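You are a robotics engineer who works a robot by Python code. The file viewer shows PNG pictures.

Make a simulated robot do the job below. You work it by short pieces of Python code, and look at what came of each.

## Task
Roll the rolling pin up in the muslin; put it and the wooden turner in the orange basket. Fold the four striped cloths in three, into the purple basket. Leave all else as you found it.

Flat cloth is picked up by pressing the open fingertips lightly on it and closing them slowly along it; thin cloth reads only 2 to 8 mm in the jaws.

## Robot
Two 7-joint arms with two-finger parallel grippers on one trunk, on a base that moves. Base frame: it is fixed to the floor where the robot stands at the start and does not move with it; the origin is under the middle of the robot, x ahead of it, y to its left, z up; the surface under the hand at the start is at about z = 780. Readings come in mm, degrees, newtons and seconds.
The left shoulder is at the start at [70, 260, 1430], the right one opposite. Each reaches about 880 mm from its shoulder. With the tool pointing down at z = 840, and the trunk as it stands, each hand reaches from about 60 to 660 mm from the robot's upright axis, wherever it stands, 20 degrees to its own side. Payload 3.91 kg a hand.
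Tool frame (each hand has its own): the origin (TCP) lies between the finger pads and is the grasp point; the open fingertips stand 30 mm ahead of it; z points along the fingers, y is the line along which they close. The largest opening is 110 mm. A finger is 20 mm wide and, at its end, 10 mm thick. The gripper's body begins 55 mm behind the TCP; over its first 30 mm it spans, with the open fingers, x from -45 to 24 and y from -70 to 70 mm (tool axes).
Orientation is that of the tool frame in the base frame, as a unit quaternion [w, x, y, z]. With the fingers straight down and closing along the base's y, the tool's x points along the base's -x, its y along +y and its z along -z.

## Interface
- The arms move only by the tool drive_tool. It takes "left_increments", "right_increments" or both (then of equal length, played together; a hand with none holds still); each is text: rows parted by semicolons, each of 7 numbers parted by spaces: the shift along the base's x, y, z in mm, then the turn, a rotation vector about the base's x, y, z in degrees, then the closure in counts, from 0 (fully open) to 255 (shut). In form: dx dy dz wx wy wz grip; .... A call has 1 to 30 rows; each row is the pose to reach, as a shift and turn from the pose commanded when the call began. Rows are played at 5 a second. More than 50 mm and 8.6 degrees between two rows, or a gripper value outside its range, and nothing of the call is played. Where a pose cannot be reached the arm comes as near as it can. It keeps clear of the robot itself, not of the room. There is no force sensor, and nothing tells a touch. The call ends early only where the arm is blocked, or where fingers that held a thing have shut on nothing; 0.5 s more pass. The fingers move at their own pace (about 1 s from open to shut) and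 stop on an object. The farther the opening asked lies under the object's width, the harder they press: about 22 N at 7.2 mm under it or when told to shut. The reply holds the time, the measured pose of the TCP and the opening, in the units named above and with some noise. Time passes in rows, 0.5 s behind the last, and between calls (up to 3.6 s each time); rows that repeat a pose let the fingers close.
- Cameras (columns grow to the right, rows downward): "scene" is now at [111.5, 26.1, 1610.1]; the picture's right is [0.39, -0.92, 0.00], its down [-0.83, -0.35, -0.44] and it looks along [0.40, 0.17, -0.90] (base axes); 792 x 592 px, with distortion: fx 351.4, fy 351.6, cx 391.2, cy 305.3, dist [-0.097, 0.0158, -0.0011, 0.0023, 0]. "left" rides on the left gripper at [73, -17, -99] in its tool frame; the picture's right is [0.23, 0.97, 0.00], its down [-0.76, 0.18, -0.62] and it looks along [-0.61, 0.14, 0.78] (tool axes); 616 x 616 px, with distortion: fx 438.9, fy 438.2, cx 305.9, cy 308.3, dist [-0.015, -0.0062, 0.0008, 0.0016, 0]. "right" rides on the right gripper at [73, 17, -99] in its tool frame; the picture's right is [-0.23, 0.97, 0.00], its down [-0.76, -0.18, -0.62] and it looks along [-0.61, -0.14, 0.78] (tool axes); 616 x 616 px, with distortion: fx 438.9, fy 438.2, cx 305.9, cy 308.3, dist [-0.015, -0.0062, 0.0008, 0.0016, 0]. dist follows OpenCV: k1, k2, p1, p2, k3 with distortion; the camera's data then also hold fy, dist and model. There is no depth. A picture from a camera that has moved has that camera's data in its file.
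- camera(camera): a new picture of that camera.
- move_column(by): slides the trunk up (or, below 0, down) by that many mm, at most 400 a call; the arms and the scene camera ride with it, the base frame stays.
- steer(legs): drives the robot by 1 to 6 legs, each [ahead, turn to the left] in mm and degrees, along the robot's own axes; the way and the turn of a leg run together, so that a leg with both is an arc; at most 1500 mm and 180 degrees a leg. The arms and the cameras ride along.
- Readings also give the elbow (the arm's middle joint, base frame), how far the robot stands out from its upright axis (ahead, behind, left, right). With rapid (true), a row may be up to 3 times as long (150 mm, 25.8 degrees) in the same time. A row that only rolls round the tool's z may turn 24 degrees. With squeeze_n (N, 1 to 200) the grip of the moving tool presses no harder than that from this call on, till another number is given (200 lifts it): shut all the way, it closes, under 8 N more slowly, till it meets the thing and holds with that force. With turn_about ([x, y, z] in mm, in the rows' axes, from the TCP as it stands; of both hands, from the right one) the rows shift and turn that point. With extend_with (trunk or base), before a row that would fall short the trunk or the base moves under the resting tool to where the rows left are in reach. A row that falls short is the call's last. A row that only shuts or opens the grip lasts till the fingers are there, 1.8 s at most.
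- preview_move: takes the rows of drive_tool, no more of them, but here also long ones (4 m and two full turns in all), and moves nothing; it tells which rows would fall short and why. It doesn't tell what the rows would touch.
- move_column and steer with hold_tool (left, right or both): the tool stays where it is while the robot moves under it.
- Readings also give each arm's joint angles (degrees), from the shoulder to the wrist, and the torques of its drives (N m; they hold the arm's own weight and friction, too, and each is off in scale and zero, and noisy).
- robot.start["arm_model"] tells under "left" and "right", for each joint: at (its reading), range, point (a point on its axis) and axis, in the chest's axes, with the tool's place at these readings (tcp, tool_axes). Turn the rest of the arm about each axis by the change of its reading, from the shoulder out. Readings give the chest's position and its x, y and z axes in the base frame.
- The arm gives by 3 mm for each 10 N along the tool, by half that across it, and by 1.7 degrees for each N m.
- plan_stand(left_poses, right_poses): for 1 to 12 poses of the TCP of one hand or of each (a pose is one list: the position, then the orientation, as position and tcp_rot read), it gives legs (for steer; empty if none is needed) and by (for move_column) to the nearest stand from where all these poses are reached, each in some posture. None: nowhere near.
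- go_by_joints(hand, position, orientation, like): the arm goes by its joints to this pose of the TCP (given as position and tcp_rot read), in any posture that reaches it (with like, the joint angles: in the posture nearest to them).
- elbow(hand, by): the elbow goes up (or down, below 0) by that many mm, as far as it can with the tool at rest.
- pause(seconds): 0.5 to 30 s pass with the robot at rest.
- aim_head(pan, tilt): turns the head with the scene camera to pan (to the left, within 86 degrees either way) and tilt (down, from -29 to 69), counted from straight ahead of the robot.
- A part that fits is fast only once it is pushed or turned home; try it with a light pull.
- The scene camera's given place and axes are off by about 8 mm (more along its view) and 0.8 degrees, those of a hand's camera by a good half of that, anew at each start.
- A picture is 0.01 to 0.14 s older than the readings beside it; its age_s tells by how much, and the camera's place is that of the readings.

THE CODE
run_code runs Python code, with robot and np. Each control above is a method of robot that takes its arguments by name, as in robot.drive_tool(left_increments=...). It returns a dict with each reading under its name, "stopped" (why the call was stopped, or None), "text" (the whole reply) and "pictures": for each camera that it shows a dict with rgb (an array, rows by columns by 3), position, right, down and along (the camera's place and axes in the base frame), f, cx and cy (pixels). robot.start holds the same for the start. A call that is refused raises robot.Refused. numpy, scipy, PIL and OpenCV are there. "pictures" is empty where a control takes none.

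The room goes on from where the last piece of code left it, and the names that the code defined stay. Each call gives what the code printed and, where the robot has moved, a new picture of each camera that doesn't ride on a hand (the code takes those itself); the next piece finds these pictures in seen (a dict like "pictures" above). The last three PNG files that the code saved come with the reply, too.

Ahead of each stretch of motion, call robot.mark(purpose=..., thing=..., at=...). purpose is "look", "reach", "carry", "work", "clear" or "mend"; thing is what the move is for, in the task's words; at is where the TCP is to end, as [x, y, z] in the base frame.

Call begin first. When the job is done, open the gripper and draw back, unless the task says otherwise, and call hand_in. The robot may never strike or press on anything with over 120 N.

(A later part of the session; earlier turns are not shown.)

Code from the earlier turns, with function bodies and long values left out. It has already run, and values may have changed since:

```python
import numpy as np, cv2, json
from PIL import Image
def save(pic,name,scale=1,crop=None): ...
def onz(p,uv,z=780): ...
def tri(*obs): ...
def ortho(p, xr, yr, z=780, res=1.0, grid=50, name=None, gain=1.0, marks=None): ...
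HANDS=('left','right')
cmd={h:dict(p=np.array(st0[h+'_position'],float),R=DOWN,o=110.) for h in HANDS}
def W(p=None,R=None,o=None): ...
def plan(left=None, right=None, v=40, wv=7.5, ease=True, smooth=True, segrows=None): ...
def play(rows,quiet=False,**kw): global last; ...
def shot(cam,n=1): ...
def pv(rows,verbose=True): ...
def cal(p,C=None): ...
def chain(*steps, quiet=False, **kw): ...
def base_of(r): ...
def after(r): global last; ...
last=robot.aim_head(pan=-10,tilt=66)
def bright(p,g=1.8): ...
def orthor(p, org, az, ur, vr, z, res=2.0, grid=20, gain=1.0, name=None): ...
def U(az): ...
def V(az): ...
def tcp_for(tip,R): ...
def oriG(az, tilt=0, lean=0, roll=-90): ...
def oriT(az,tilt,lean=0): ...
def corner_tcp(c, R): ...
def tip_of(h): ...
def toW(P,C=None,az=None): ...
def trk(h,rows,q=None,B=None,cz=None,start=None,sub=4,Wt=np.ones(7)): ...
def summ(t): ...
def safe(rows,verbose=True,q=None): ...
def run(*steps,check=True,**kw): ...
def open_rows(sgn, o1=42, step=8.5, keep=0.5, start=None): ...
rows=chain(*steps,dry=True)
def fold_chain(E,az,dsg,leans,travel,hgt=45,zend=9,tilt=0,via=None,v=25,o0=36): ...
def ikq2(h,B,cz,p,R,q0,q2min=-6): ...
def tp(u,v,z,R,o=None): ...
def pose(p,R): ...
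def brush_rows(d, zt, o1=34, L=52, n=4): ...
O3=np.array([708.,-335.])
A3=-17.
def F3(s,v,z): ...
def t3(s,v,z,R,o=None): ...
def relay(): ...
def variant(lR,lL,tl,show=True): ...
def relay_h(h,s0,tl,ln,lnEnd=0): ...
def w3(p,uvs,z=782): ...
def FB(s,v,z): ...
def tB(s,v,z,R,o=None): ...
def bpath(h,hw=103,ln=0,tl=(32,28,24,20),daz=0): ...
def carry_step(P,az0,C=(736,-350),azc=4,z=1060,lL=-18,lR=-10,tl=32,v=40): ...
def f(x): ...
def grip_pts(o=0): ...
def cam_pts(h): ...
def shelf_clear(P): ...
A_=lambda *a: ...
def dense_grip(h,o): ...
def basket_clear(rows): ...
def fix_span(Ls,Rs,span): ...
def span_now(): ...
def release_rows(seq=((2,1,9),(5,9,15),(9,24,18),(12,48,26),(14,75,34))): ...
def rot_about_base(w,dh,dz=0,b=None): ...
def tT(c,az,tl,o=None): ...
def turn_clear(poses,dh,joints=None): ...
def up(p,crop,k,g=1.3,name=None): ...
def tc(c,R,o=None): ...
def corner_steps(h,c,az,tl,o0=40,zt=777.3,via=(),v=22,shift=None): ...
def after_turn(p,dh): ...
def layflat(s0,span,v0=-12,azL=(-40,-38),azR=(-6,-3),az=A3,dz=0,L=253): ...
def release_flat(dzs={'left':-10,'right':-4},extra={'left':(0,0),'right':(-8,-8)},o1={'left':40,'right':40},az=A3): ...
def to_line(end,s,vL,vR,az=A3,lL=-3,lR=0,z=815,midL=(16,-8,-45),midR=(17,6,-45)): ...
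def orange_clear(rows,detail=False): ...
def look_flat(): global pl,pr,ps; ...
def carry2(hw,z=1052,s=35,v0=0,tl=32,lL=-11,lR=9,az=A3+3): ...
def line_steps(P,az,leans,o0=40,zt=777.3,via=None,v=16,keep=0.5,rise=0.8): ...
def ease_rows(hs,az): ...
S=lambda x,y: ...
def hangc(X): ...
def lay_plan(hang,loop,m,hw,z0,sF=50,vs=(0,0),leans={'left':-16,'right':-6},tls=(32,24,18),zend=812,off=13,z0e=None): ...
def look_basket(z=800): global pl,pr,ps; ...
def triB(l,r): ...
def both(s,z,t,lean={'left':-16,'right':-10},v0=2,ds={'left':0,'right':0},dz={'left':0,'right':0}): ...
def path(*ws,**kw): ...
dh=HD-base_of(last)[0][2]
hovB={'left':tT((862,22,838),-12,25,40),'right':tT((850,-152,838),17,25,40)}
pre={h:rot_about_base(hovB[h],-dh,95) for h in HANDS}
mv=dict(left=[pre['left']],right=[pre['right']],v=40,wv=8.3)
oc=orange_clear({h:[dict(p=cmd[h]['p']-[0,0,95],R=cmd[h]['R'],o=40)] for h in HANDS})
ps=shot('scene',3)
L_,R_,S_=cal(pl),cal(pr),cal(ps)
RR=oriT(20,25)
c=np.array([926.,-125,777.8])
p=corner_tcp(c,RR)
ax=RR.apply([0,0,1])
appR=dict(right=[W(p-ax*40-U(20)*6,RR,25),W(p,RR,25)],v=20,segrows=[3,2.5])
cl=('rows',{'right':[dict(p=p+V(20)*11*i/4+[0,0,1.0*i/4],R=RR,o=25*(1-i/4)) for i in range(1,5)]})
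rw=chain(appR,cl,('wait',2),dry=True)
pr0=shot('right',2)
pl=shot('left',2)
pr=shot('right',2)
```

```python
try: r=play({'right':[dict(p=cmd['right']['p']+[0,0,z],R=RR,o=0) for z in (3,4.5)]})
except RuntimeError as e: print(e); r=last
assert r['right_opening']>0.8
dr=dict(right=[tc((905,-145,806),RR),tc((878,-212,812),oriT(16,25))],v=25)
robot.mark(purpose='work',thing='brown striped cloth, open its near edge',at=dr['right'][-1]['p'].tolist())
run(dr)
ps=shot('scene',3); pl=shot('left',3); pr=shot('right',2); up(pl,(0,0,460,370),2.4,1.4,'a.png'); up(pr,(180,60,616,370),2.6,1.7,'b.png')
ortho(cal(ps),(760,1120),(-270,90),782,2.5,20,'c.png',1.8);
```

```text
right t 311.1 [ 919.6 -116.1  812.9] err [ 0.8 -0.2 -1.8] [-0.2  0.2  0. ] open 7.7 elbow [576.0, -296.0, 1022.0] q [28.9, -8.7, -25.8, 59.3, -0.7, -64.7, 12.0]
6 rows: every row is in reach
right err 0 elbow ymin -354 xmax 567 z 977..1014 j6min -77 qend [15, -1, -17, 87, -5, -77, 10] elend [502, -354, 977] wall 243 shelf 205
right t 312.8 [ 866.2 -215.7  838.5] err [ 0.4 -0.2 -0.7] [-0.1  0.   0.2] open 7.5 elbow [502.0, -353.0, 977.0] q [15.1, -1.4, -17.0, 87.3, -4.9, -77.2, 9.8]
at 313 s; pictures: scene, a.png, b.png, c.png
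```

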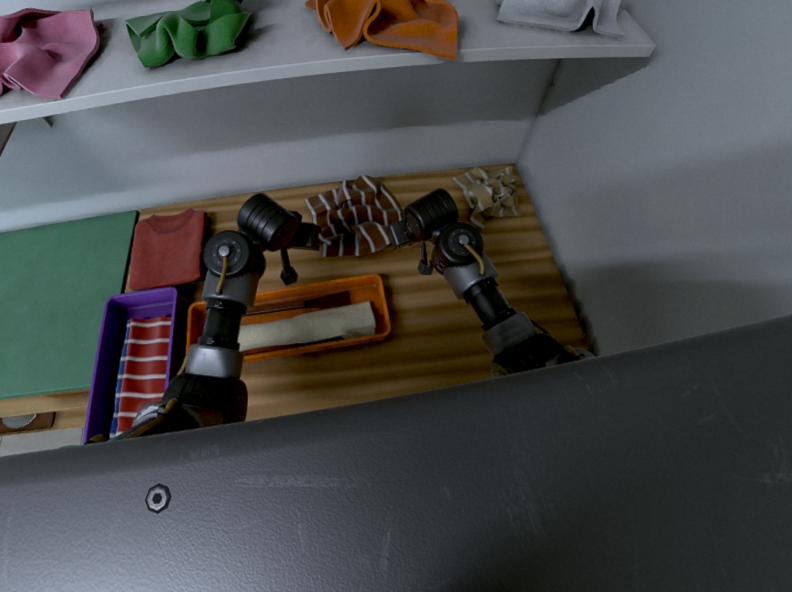

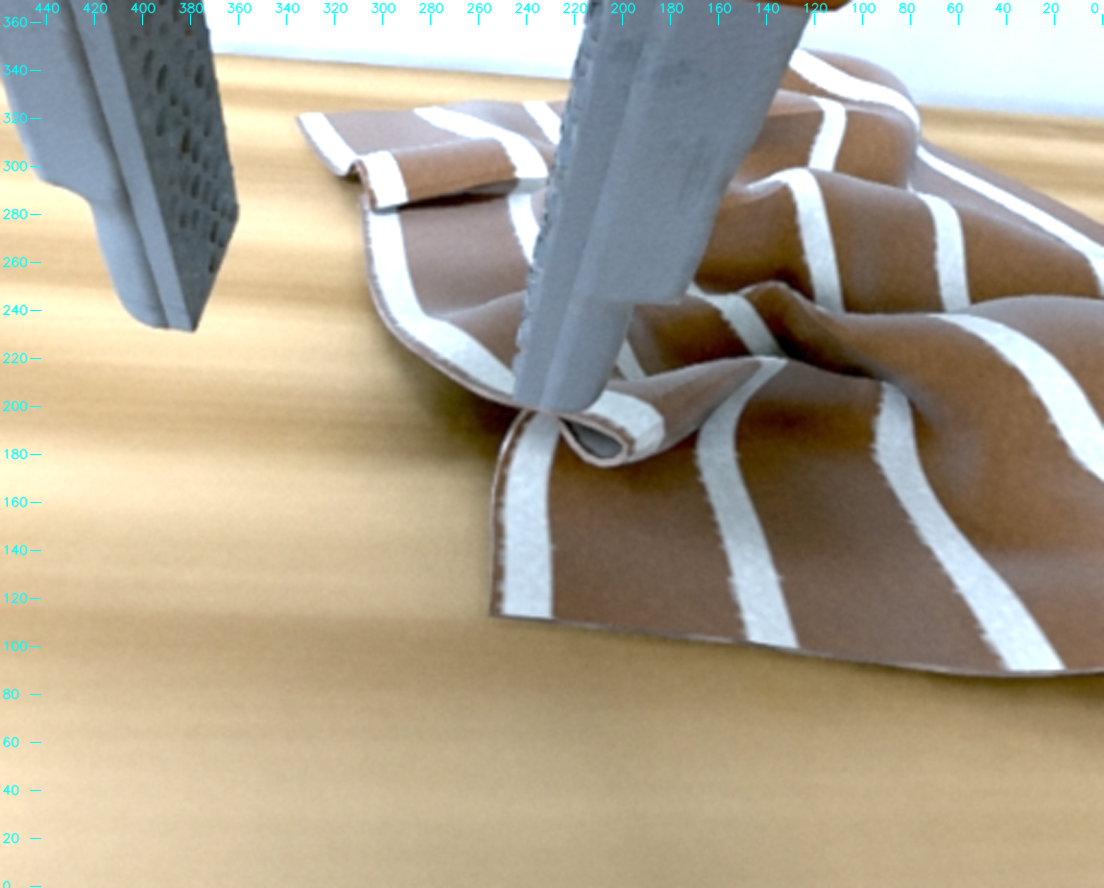

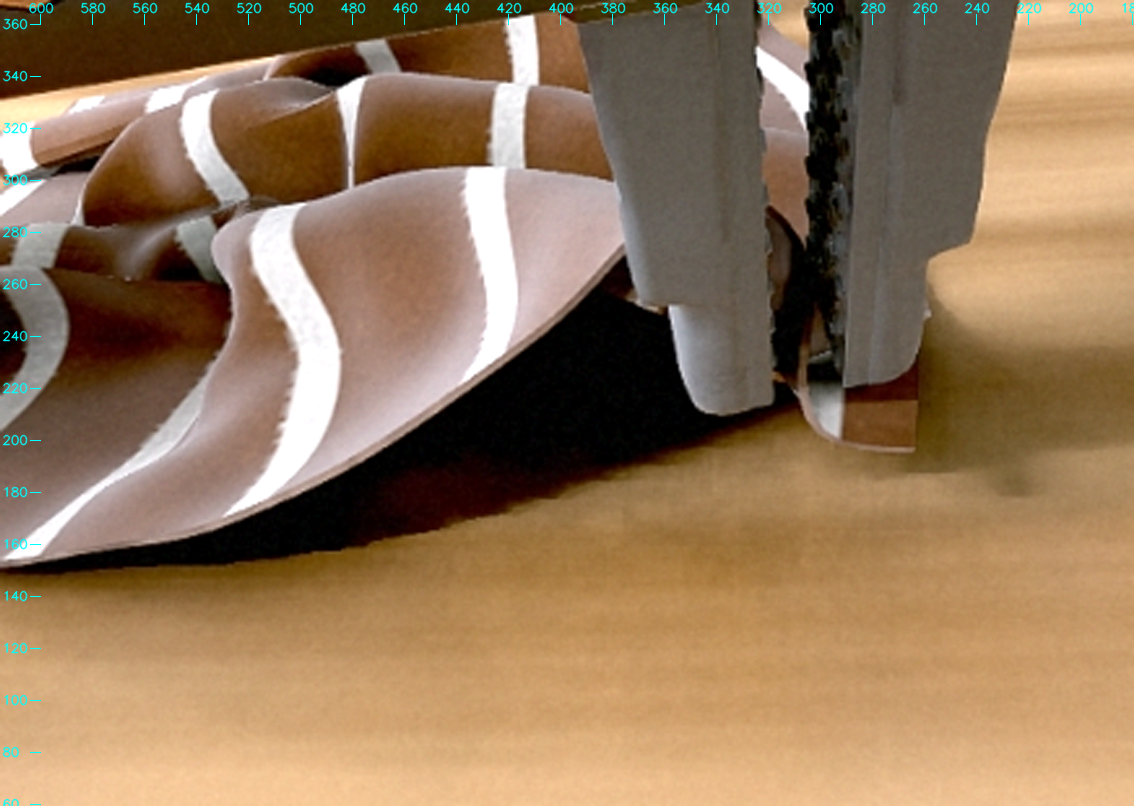

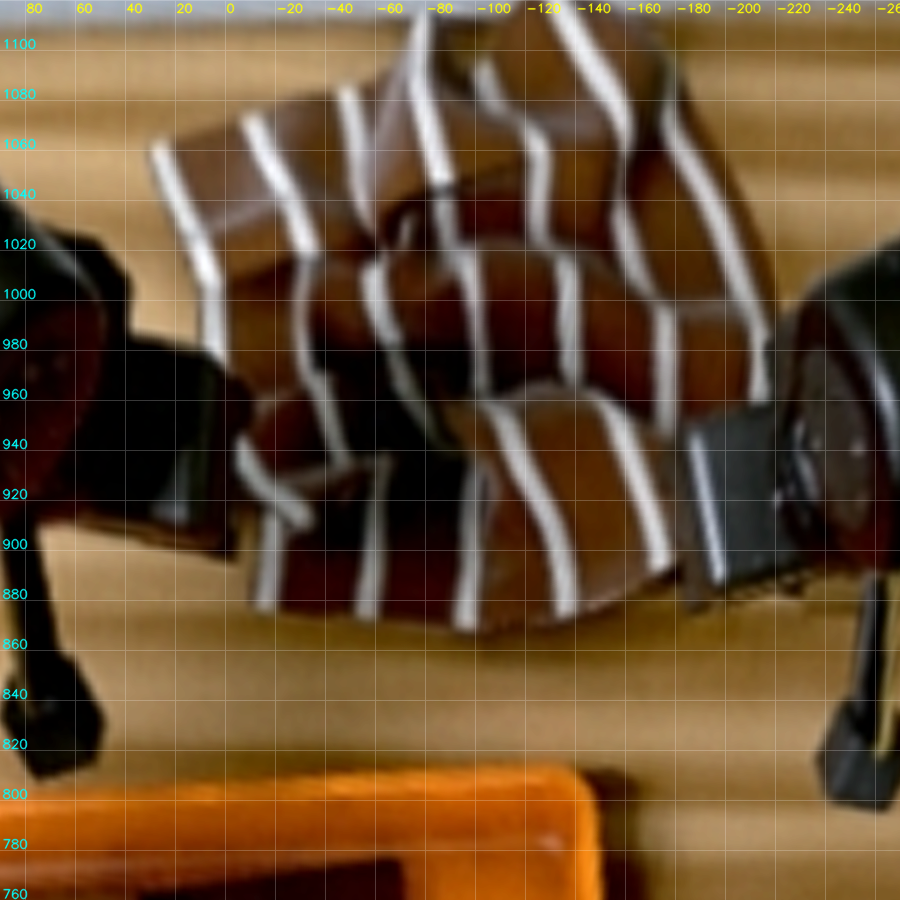

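```python
P=onz(cal(pl),np.array([(255,113),(140,101),(253,160)],float),781); print(P.round())
az=-8; c=P[0]+U(az)*6-V(az)*(4+18)
st=corner_steps('left',c,az,20,o0=36,shift=-V(az)*13)
rw=chain(*st,dry=True); print(orange_clear(rw)); assert orange_clear(rw)['left']>12
robot.mark(purpose='reach',thing='brown striped cloth, left corner',at=rw['left'][-1]['p'].tolist())
try: r=run(*st)
except RuntimeError as e: print(e)
pl=shot('left',2); up(pl,(0,0,616,380),1.6,1.4,'b.png'); print([tip_of(h).round() for h in HANDS])
```

```text
[[874. -11. 781.]
 [871. -56. 781.]
 [899. -15. 781.]]
13 rows: every row is in reach
{'left': 36.9}
13 rows: every row is in reach
left err 0 elbow ymin 118 xmax 545 z 992..1012 j6min -80 qend [28, -3, -32, 67, -18, -72, 39] elend [545, 118, 1012] wall 550 shelf 183
left t 315.5 [875.7 -45.9 812.9] err [1.2 0.8 4. ] [ 0.  -0.1  0.4] open 2.2 elbow [546.0, 117.0, 1013.0] q [27.8, -2.9, -32.1, 67.2, -17.1, -72.9, 38.2]
[array([875., -47., 777.]), array([ 869., -214.,  808.])]
at 316 s; pictures: scene, b.png
```

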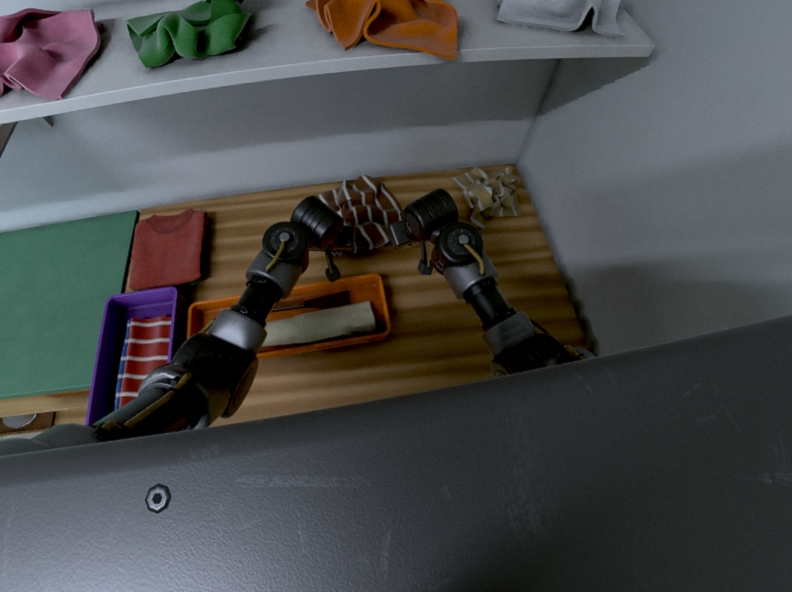

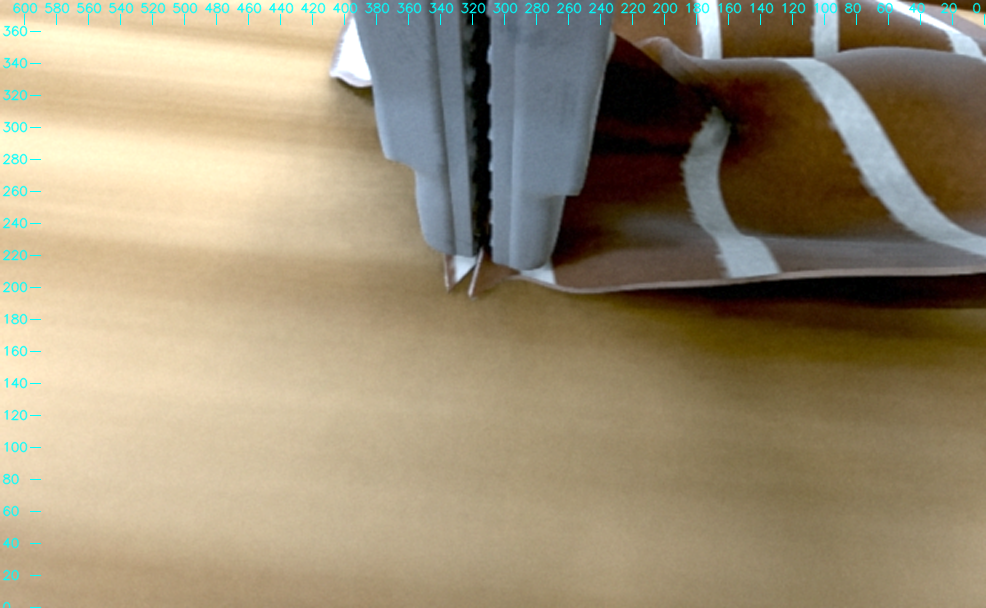

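```python
dh=-22.4-base_of(last)[0][2]
for azR in (21,23,25):
    lift=dict(left=[tT((872,-47,812),-9,22),tT((852,-48,900),-12,37),tT((828,-50,1002),-16,55)],right=[tT((868,-213,828),17,26),tT((852,-214,902),azR-2,38),tT((832,-216,1002),azR,55)],v=38)
    rw=plan(**lift); t={h:trk(h,rw[h]) for h in HANDS}
    print(azR,pv(rw,False),turn_clear({h:W(lift[h][-1]['p']+[0,0,95],lift[h][-1]['R']) for h in HANDS},dh),after_turn(t['right'][-1]['el'],dh),t['left'][-1]['q'].round(),t['right'][-1]['q'].round(),orange_clear(rw))
```

```text
21 True 66 [ 330. -323.  968.] [ 36.  23. -65. 121.   1. -78.  53.] [  2. -14.   0. 127. -23. -76.   2.] {'left': 49.2, 'right': 65.9}
23 True 66 [ 378. -298.  987.] [ 36.  23. -65. 121.   1. -78.  53.] [  8. -22.  19. 126. -67. -76.  25.] {'left': 49.2, 'right': 65.9}
25 True 66 [ 359. -396.  969.] [ 36.  23. -65. 121.   1. -78.  53.] [ 10.  -6.   6. 125. -75. -72.  47.] {'left': 49.2, 'right': 65.9}
at 316 s; pictures: scene
```

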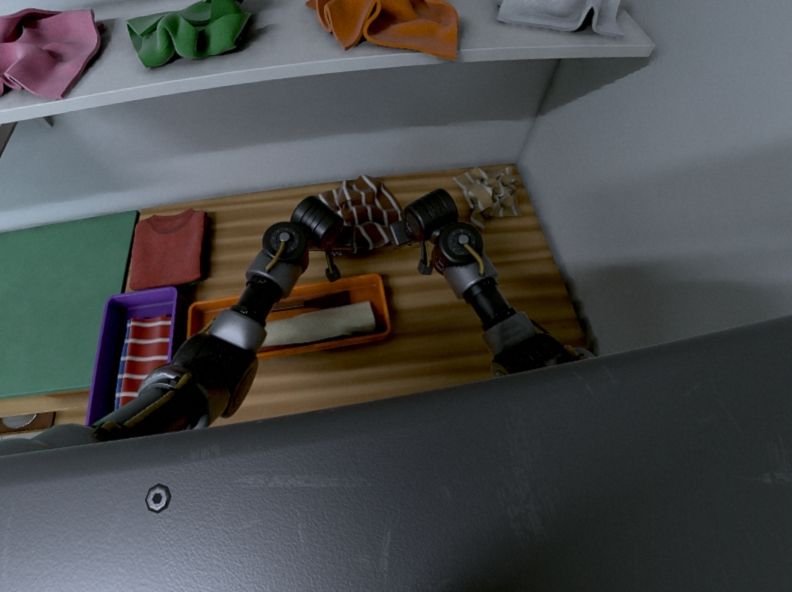

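```python
lift=dict(left=[tT((872,-47,812),-10,22),tT((854,-48,900),-15,37),tT((834,-50,1002),-20,55)],right=[tT((868,-213,828),16,26),tT((854,-214,902),17,38),tT((838,-216,1002),18,55)],v=38)
rw=plan(**lift); t={h:trk(h,rw[h]) for h in HANDS}; e_=after_turn(t['right'][-1]['el'],dh); print(e_,t['left'][-1]['q'].round(),t['right'][-1]['q'].round())
assert e_[1]>-480 and t['right'][-1]['q'][1]>-9
robot.mark(purpose='carry',thing='brown striped cloth, lift it open',at=(lift['left'][-1]['p']+[0,0,95]).tolist())
r=run(lift)
tcl=turn_clear({h:W(cmd[h]['p']+[0,0,95],cmd[h]['R']) for h in HANDS},dh); e_=after_turn(last['right_elbow'],dh); print(tcl,e_,last['left_elbow'])
assert last['left_elbow'][0]<720 and tcl>25 and e_[1]>-515 and min(r['left_opening'],r['right_opening'])>1
after(robot.move_column(by=95))
ps0=shot('scene',2)
robot.mark(purpose='carry',thing='brown striped cloth to the free table',at=after_turn(cmd['left']['p'],dh).tolist())
after(robot.steer(legs=[[0,dh]]))
ps=shot('scene',3); pl=shot('left'); pr=shot('right'); save(bright(ps,1.7),'a.png',3,(220,120,520,340))
Image.fromarray(np.hstack([bright(pl,1.2)[::-1,::-1],bright(pr,1.3)[::-1,::-1]])).save('c.png')
print([toW(tip_of(h),O3,A3).round() for h in HANDS])
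```

```text
[ 317. -509.  979.] [ 21.  14. -41. 120. -14. -74.  40.] [ 12.  16. -34. 126.   9. -76.  17.]
Traceback (most recent call last):
  File "code182", line 3, in <module>
    assert e_[1]>-480 and t['right'][-1]['q'][1]>-9
           ^^^^^^^^^^^^^^^^^^^^^^^^^^^^^^^^^^^^^^^^
AssertionError
at 316 s; pictures: none, as the robot has not moved
```

```python
lift=dict(left=[tT((872,-47,812),-10,22),tT((854,-48,900),-15,37),tT((834,-50,1002),-20,55)],right=[tT((868,-213,828),16.5,26),tT((854,-214,902),18,38),tT((838,-216,1002),19.5,55)],v=38)
rw=plan(**lift); t={h:trk(h,rw[h]) for h in HANDS}; e_=after_turn(t['right'][-1]['el'],dh); print(e_,t['left'][-1]['q'].round(),t['right'][-1]['q'].round())
assert e_[1]>-480 and t['right'][-1]['q'][1]>-9
robot.mark(purpose='carry',thing='brown striped cloth, lift it open',at=(lift['left'][-1]['p']+[0,0,95]).tolist())
r=run(lift)
tcl=turn_clear({h:W(cmd[h]['p']+[0,0,95],cmd[h]['R']) for h in HANDS},dh); e_=after_turn(last['right_elbow'],dh); print(tcl,e_,last['left_elbow'])
assert last['left_elbow'][0]<720 and tcl>25 and e_[1]>-515 and min(r['left_opening'],r['right_opening'])>1
after(robot.move_column(by=95))
ps0=shot('scene',2)
robot.mark(purpose='carry',thing='brown striped cloth to the free table',at=after_turn(cmd['left']['p'],dh).tolist())
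after(robot.steer(legs=[[0,dh]]))
ps=shot('scene',3); pl=shot('left'); pr=shot('right'); save(bright(ps,1.7),'a.png',3,(220,120,520,340))
Image.fromarray(np.hstack([bright(pl,1.2)[::-1,::-1],bright(pr,1.3)[::-1,::-1]])).save('c.png')
print([toW(tip_of(h),O3,A3).round() for h in HANDS])
```

```text
[ 313. -418.  960.] [ 21.  14. -41. 120. -14. -74.  40.] [  5.   2. -16. 126.  -7. -75.   9.]
7 rows: every row is in reach
left err 0 elbow ymin 119 xmax 540 z 986..1010 j6min -79 qend [21, 14, -41, 120, -14, -74, 40] elend [494, 222, 995] wall 552 shelf 180
right err 0 elbow ymin -378 xmax 501 z 960..977 j6min -80 qend [5, 2, -16, 126, -7, -75, 9] elend [440, -378, 960] wall 221 shelf 182
left t 317.4 [ 816.   -42.8 1026.4] err [-0.3  0.8 -1. ] [0.2 0.3 0.2] open 2.2 elbow [496.0, 224.0, 997.0] q [21.2, 14.4, -40.9, 119.8, -14.5, -74.3, 41.2]
right t 317.4 [ 820.8 -222.3 1027.1] err [ 0.6 -0.  -0.3] [-0.1  0.2  0.1] open 7.7 elbow [440.0, -376.0, 960.0] q [5.2, 1.4, -16.1, 126.0, -6.8, -75.8, 8.8]
55 [ 315. -416.  960.] [496.0, 224.0, 997.0]
None base [ 291.4 -123.7    3.5] 1428.5 [292.3, -124.7, 3.2] out [560.0, 280.0, 400.0, 330.0]
left t 319.2 [ 816.6  -43.  1121.4] err [0. 0. 0.] [0. 0. 0.] open 2.2 elbow [495.0, 221.0, 1090.0] q [20.9, 13.9, -40.2, 119.9, -15.3, -74.5, 41.1]
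right t 319.2 [ 820.9 -222.3 1120.9] err [0. 0. 0.] [0. 0. 0.] open 7.7 elbow [442.0, -380.0, 1055.1] q [5.4, 2.1, -16.5, 126.0, -7.5, -75.9, 10.2]
None base [ 291.5 -123.1  -22.4] 1428.5 [290.0, -124.1, -22.3] out [560.0, 280.0, 420.0, 330.0]
left t 322.4 [ 799.1 -279.8 1121.2] err [0. 0. 0.] [0. 0. 0.] open 2.1 elbow [634.0, 104.0, 1095.0] q [22.3, 15.6, -43.3, 119.9, -11.7, -74.1, 41.1]
right t 322.4 [ 724.7 -442.9 1121.1] err [0. 0. 0.] [0. 0. 0.] open 2.0 elbow [314.0, -423.0, 1055.0] q [5.4, 2.6, -16.9, 126.1, -7.3, -75.5, 10.8]
[array([  88.,   70., 1096.]), array([  66.,  -95., 1096.])]
at 323 s; pictures: scene, a.png, c.png
```

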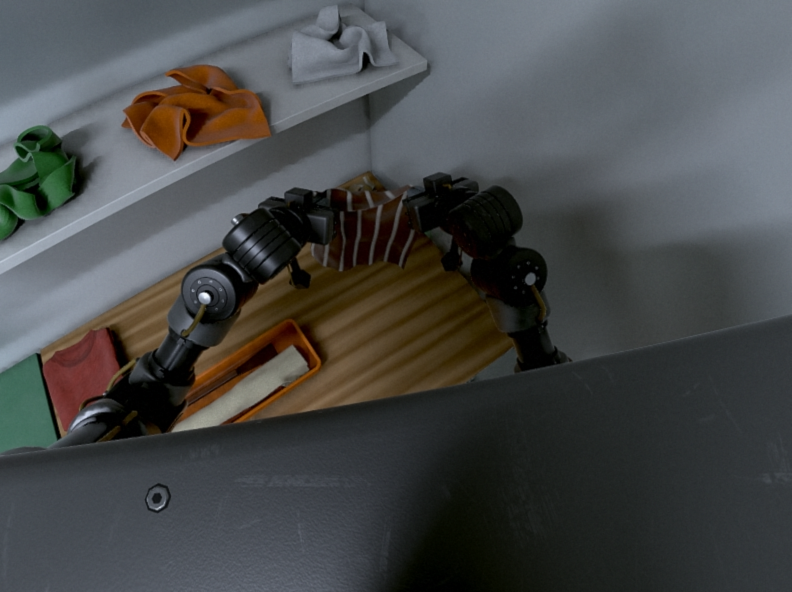

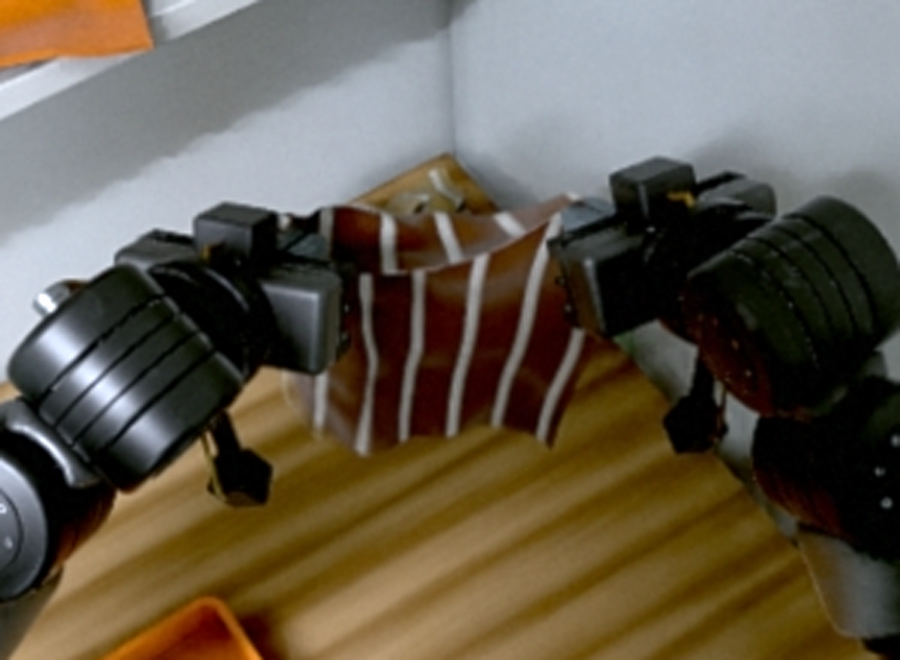

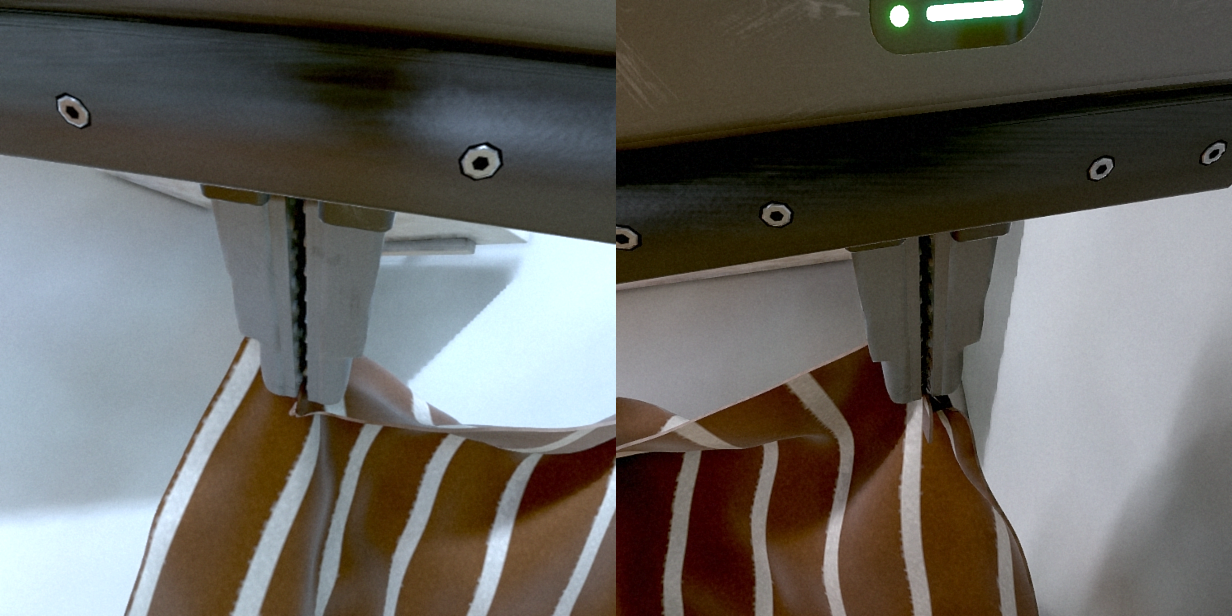

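```python
lf=layflat(135,166,v0=-8,azR=(-5,-2))
st=[dict(v=30,**{h:lf[h][:1] for h in HANDS}),dict(v=32,**{h:lf[h][1:] for h in HANDS})]
robot.mark(purpose='carry',thing='brown striped cloth, lay flat',at=lf['left'][-1]['p'].tolist())
run(*st)
ps=shot('scene',3); pl=shot('left'); pr=shot('right')
orthor(ps,O3,A3,(-200,260),(-220,230),782,2,50,1.7,'a.png'); Image.fromarray(np.hstack([bright(pl,1.2)[::-1,::-1],bright(pr,1.3)[::-1,::-1]])).save('c.png')
```

```text
17 rows: every row is in reach
left err 0 elbow ymin 107 xmax 670 z 1063..1116 j6min -73 qend [11, 15, -83, 92, 34, -63, 36] elend [553, 124, 1063] wall 400 shelf 141
right err 0 elbow ymin -426 xmax 353 z 1050..1063 j6min -74 qend [-17, 8, -25, 100, 4, -52, 2] elend [166, -397, 1060] wall 142 shelf 229
left t 327.7 [ 611.8 -225.6  821. ] err [-0.3 -0.7  0. ] [-0.2  0.  -0.1] open 2.1 elbow [554.0, 124.0, 1064.0] q [11.7, 15.1, -83.4, 91.9, 33.6, -62.8, 37.0]
right t 327.7 [ 561.8 -387.8  821.2] err [-0.4 -0.5  0.2] [ 0.1 -0.1  0.1] open 2.0 elbow [164.0, -394.0, 1060.0] q [-17.1, 7.7, -23.9, 100.5, 3.7, -51.7, 1.1]
at 328 s; pictures: scene, a.png, c.png
```

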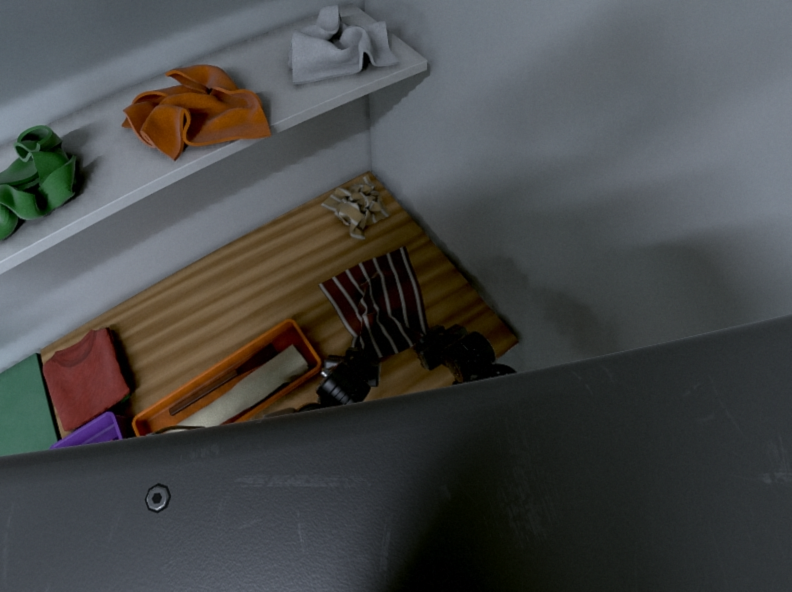

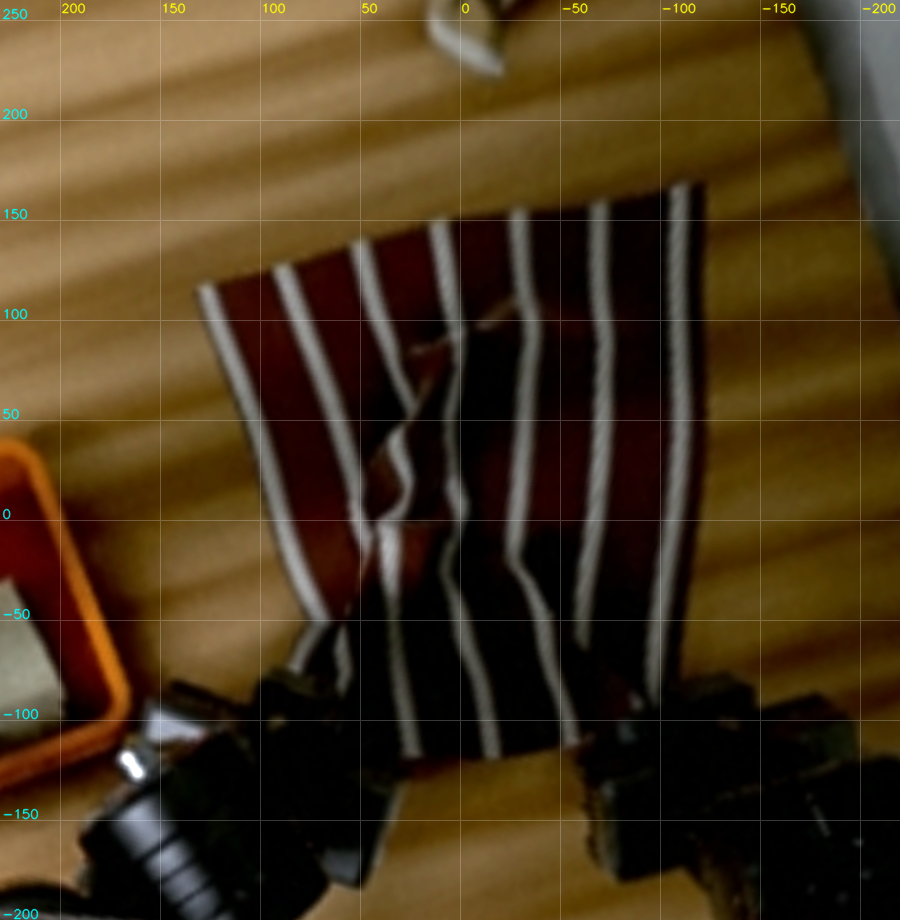

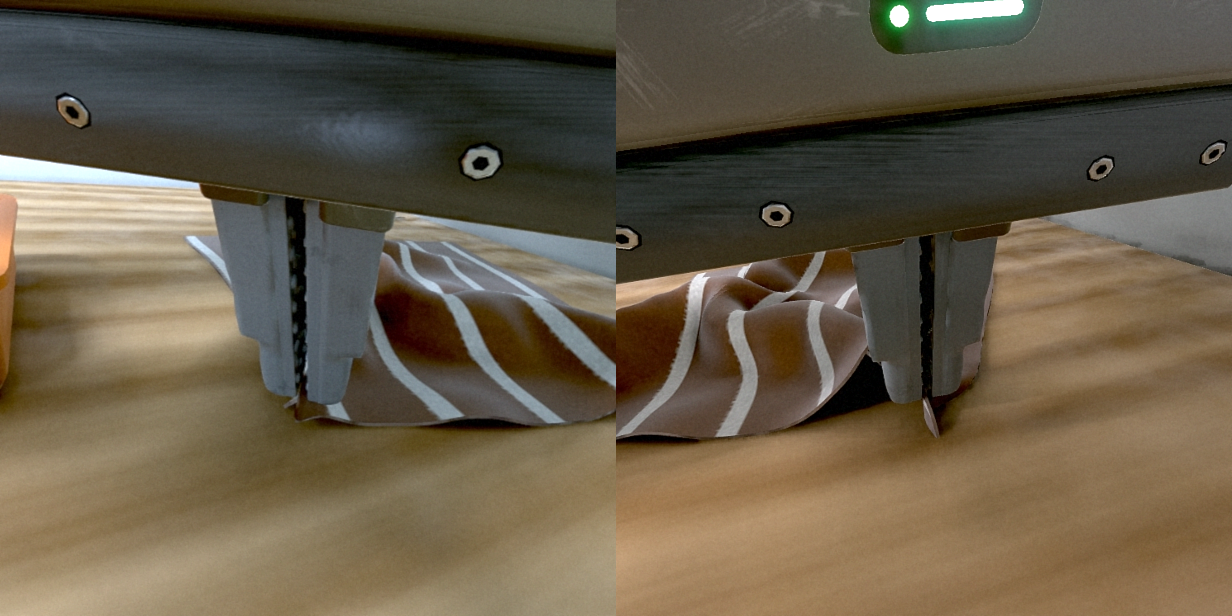

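```python
import inspect
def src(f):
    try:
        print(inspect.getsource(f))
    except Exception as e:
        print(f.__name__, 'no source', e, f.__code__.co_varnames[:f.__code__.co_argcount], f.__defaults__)
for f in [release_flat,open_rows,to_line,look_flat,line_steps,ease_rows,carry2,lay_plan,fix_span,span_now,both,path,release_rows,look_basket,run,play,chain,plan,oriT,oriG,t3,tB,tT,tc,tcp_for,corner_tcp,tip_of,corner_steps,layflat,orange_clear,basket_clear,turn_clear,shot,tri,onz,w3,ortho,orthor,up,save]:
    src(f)
print(cmd)
```

```text
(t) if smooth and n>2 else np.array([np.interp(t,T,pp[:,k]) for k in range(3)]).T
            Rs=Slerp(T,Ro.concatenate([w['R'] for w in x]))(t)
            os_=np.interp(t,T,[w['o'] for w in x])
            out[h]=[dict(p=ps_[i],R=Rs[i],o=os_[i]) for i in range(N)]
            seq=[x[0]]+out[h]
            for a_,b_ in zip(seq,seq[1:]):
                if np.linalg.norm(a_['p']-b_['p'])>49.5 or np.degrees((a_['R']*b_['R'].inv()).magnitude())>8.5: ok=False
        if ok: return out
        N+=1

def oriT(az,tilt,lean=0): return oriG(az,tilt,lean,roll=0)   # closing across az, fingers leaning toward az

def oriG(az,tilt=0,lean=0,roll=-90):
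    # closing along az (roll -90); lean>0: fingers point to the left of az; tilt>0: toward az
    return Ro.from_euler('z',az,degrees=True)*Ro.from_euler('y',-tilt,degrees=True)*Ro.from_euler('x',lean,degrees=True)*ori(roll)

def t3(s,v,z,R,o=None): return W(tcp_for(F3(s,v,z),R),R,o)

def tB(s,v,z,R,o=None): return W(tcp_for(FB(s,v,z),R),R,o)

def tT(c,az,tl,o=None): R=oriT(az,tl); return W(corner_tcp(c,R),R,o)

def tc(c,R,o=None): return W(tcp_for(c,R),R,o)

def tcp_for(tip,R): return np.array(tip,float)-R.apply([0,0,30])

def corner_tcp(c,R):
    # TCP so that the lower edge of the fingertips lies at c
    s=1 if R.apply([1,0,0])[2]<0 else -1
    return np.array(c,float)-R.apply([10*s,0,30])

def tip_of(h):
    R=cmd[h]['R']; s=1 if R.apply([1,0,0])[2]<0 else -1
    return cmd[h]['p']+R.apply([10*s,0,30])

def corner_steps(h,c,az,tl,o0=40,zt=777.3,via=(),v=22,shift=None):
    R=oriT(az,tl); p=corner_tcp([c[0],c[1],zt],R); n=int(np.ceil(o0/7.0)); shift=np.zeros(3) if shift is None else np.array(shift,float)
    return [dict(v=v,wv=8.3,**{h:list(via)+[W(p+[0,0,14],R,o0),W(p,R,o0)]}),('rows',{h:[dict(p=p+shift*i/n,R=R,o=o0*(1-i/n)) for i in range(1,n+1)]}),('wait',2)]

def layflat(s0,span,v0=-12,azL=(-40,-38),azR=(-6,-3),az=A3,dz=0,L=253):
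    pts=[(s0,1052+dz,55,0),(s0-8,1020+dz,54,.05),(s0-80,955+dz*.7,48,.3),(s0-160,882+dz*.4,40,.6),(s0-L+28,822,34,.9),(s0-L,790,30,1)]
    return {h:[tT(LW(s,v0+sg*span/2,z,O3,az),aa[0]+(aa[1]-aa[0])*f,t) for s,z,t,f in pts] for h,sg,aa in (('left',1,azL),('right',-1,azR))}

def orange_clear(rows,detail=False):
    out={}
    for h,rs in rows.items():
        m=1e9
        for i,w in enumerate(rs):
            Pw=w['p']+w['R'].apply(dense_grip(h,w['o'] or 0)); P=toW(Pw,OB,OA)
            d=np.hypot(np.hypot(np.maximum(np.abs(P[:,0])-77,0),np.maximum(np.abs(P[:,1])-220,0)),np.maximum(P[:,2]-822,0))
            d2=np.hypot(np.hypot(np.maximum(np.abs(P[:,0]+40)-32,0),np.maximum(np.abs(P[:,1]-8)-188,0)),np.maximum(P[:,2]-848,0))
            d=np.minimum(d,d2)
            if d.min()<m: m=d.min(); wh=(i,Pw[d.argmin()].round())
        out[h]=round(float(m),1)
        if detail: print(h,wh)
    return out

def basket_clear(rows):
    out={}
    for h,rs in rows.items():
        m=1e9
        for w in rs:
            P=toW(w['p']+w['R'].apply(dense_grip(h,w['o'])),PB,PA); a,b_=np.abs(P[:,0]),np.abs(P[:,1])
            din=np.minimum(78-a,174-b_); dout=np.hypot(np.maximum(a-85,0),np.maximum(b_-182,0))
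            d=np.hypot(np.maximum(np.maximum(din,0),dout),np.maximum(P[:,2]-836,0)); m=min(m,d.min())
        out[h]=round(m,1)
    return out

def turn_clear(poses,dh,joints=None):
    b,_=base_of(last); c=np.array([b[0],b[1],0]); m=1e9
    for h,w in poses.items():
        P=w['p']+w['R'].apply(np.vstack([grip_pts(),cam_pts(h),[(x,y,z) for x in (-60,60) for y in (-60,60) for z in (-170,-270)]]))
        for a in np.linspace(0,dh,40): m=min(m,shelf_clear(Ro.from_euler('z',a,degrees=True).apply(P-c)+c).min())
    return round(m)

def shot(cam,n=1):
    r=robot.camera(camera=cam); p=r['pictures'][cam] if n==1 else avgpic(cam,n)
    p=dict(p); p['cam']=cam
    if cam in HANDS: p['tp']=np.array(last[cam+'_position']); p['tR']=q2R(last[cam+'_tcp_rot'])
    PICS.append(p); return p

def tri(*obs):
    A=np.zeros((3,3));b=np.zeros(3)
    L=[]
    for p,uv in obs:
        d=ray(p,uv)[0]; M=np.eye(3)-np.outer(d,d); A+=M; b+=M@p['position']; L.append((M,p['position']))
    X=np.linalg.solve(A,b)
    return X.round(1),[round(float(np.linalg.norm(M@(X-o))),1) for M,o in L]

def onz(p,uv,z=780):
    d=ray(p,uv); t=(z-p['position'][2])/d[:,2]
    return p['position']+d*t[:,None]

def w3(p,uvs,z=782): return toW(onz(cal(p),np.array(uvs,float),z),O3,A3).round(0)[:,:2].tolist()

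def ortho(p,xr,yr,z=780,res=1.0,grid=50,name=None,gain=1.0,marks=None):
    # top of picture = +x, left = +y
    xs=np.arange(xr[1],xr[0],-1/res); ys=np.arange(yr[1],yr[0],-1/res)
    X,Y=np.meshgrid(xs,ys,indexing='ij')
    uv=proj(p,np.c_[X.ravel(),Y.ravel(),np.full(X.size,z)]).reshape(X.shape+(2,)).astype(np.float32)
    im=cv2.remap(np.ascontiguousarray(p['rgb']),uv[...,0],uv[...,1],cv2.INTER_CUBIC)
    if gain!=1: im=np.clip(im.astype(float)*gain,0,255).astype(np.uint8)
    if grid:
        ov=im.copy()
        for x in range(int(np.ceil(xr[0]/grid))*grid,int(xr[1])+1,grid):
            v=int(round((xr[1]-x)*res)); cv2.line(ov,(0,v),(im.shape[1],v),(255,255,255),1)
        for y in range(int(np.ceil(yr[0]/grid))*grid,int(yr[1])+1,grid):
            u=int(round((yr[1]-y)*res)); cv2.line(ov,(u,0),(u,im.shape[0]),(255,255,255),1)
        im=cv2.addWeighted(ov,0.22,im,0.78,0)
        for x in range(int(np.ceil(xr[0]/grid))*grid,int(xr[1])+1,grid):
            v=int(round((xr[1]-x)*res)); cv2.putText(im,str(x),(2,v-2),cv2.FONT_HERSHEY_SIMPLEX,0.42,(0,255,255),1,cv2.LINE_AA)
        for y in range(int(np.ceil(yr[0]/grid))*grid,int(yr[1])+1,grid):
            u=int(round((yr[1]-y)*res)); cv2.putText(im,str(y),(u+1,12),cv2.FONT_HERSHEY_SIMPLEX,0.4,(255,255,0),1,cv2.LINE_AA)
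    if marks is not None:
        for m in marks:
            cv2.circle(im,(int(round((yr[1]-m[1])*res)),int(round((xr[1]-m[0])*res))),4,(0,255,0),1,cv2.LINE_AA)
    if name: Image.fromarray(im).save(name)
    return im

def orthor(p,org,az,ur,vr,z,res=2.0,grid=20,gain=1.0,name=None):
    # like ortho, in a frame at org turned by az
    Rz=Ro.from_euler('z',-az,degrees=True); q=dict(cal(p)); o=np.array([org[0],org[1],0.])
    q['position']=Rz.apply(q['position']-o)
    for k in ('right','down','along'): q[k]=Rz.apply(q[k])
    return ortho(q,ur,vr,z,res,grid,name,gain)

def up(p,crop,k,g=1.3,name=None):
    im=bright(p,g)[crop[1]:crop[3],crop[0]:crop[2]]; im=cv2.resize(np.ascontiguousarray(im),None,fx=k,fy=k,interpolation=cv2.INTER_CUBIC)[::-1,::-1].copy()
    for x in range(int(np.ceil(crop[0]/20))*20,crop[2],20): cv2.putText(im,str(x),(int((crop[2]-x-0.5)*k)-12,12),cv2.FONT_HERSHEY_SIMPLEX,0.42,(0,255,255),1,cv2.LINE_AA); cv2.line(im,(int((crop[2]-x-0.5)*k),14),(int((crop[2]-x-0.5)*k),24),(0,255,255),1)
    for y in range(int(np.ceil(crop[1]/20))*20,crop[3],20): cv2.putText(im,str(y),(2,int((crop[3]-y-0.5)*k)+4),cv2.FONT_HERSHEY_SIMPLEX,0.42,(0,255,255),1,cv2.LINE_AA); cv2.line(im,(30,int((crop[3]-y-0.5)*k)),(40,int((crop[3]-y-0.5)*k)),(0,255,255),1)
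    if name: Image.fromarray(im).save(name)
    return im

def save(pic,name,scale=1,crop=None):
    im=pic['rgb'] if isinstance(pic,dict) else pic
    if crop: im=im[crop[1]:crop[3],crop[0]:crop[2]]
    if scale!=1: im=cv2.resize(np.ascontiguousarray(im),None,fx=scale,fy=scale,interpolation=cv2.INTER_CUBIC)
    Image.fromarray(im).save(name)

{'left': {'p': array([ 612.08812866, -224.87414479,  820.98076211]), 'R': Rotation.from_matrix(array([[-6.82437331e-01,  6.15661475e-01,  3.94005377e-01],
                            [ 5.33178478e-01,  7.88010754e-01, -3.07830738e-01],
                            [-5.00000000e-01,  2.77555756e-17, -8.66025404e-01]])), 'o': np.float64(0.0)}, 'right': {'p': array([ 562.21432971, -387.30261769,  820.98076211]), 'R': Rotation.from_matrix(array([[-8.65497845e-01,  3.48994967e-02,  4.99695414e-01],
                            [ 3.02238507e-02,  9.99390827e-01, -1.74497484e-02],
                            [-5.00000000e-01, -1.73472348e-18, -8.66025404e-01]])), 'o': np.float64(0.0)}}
at 328 s; pictures: none, as the robot has not moved
```

```python
ps=shot('scene',4); pl=shot('left',2); pr=shot('right',2)
orthor(ps,O3,A3,(-180,220),(-200,200),782,2.2,20,1.3,'a.png')
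up(pl,(0,0,616,616),1.4,1.3,'b.png'); up(pr,(0,0,616,616),1.4,1.3,'c.png')
```

```text
at 328 s; pictures: a.png, b.png, c.png
```

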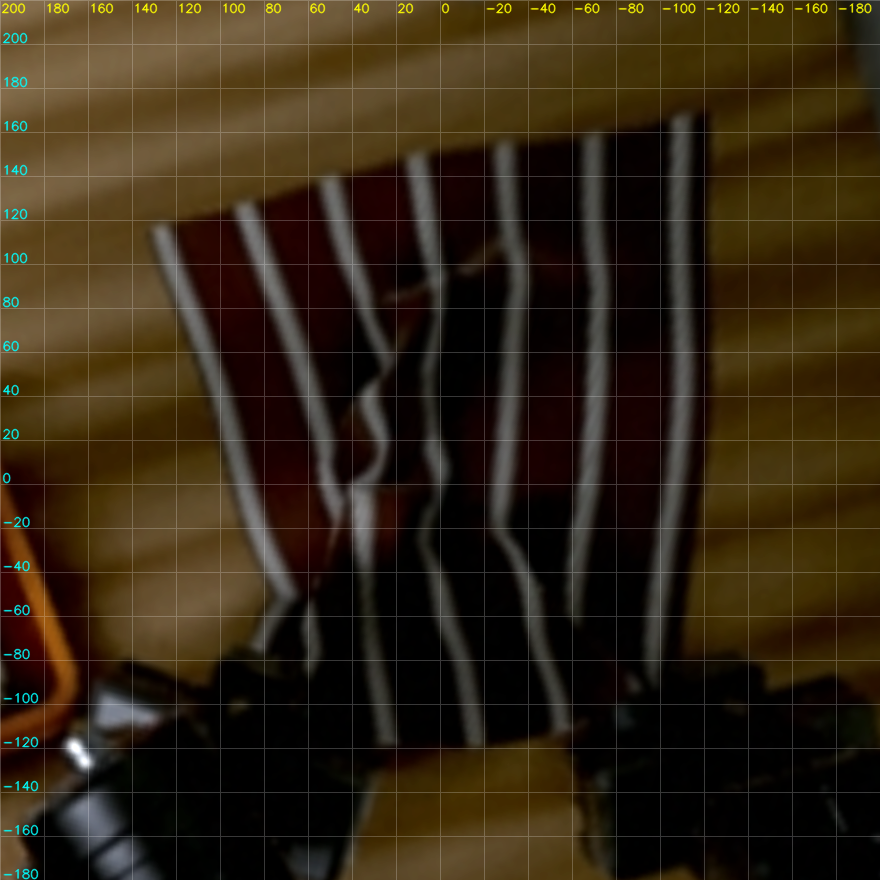

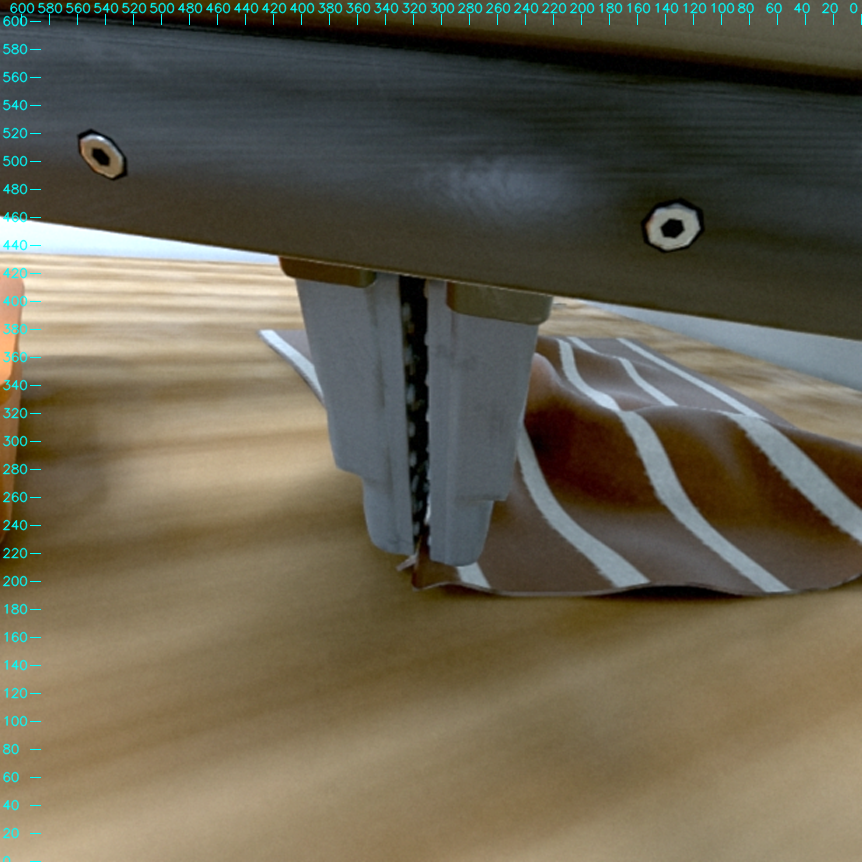

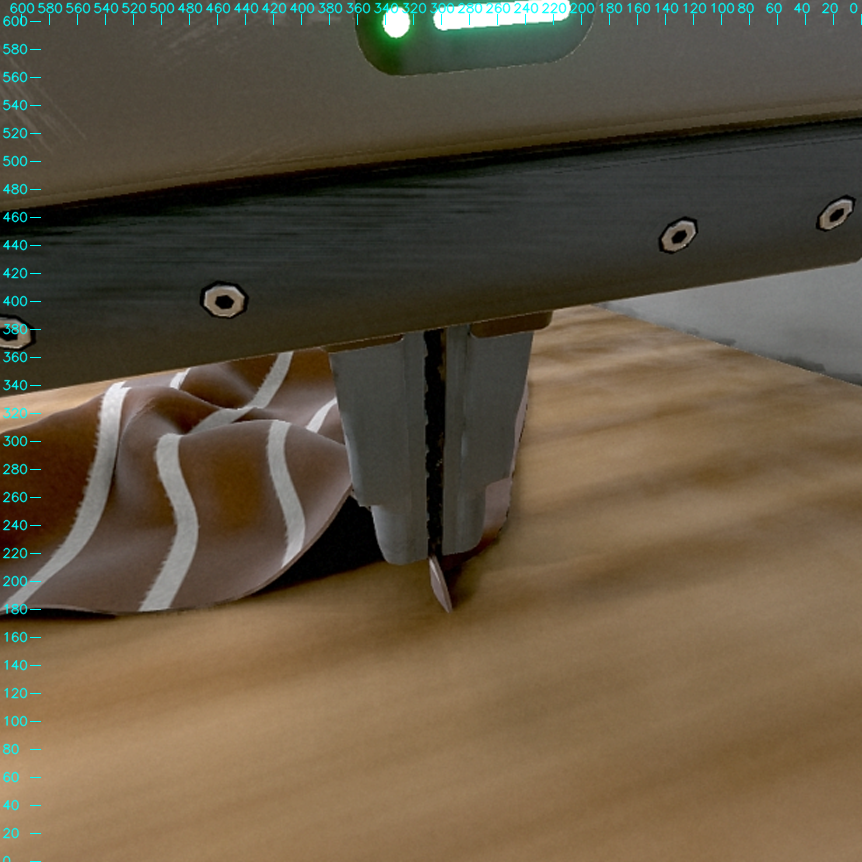

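```python
st,end=release_flat(dzs={'left':-10,'right':-7},extra={'left':(-2,3),'right':(-6,-9)},o1={'left':44,'right':50})
tl_=to_line(end,-38,98,-104)
rows=chain(*st,tl_,dry=True); print(orange_clear(rows,True), safe(rows)); summ(rows)
```

```text
20 rows: every row is in reach
left (4, array([ 634., -161.,  823.]))
right (0, array([ 568., -325.,  884.]))
left err 0 elbow ymin 11 xmax 566 z 1056..1070 j6min -86 qend [14, -4, -19, 75, -61, -86, -4] elend [549, 11, 1070] wall 372 shelf 222
right err 0 elbow ymin -412 xmax 353 z 1051..1063 j6min -91 qend [9, -4, -27, 81, 48, -91, 64] elend [353, -388, 1061] wall 169 shelf 281
{'left': 8.9, 'right': 194.0} True
Traceback (most recent call last):
  File "code188", line 3, in <module>
    rows=chain(*st,tl_,dry=True); print(orange_clear(rows,True), safe(rows)); summ(rows)
                                                                              ~~~~^^^^^^
  File "code82", line 29, in summ
    el=np.array([x['el'] for x in t]); return 'err %.0f elbow ymin %.0f xmax %.0f z %.0f..%.0f j6min %.0f qend %s elend %s'%(max(x['e'] for x in t),el[:,1].min(),el[:,0].max(),el[:,2].min(),el[:,2].max(),min(x['q'][5] for x in t),t[-1]['q'].round().astype(int).tolist(),el[-1].round().astype(int).tolist())
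                 ~^^^^^^
TypeError: string indices must be integers, not 'str'
at 328 s; pictures: scene
```

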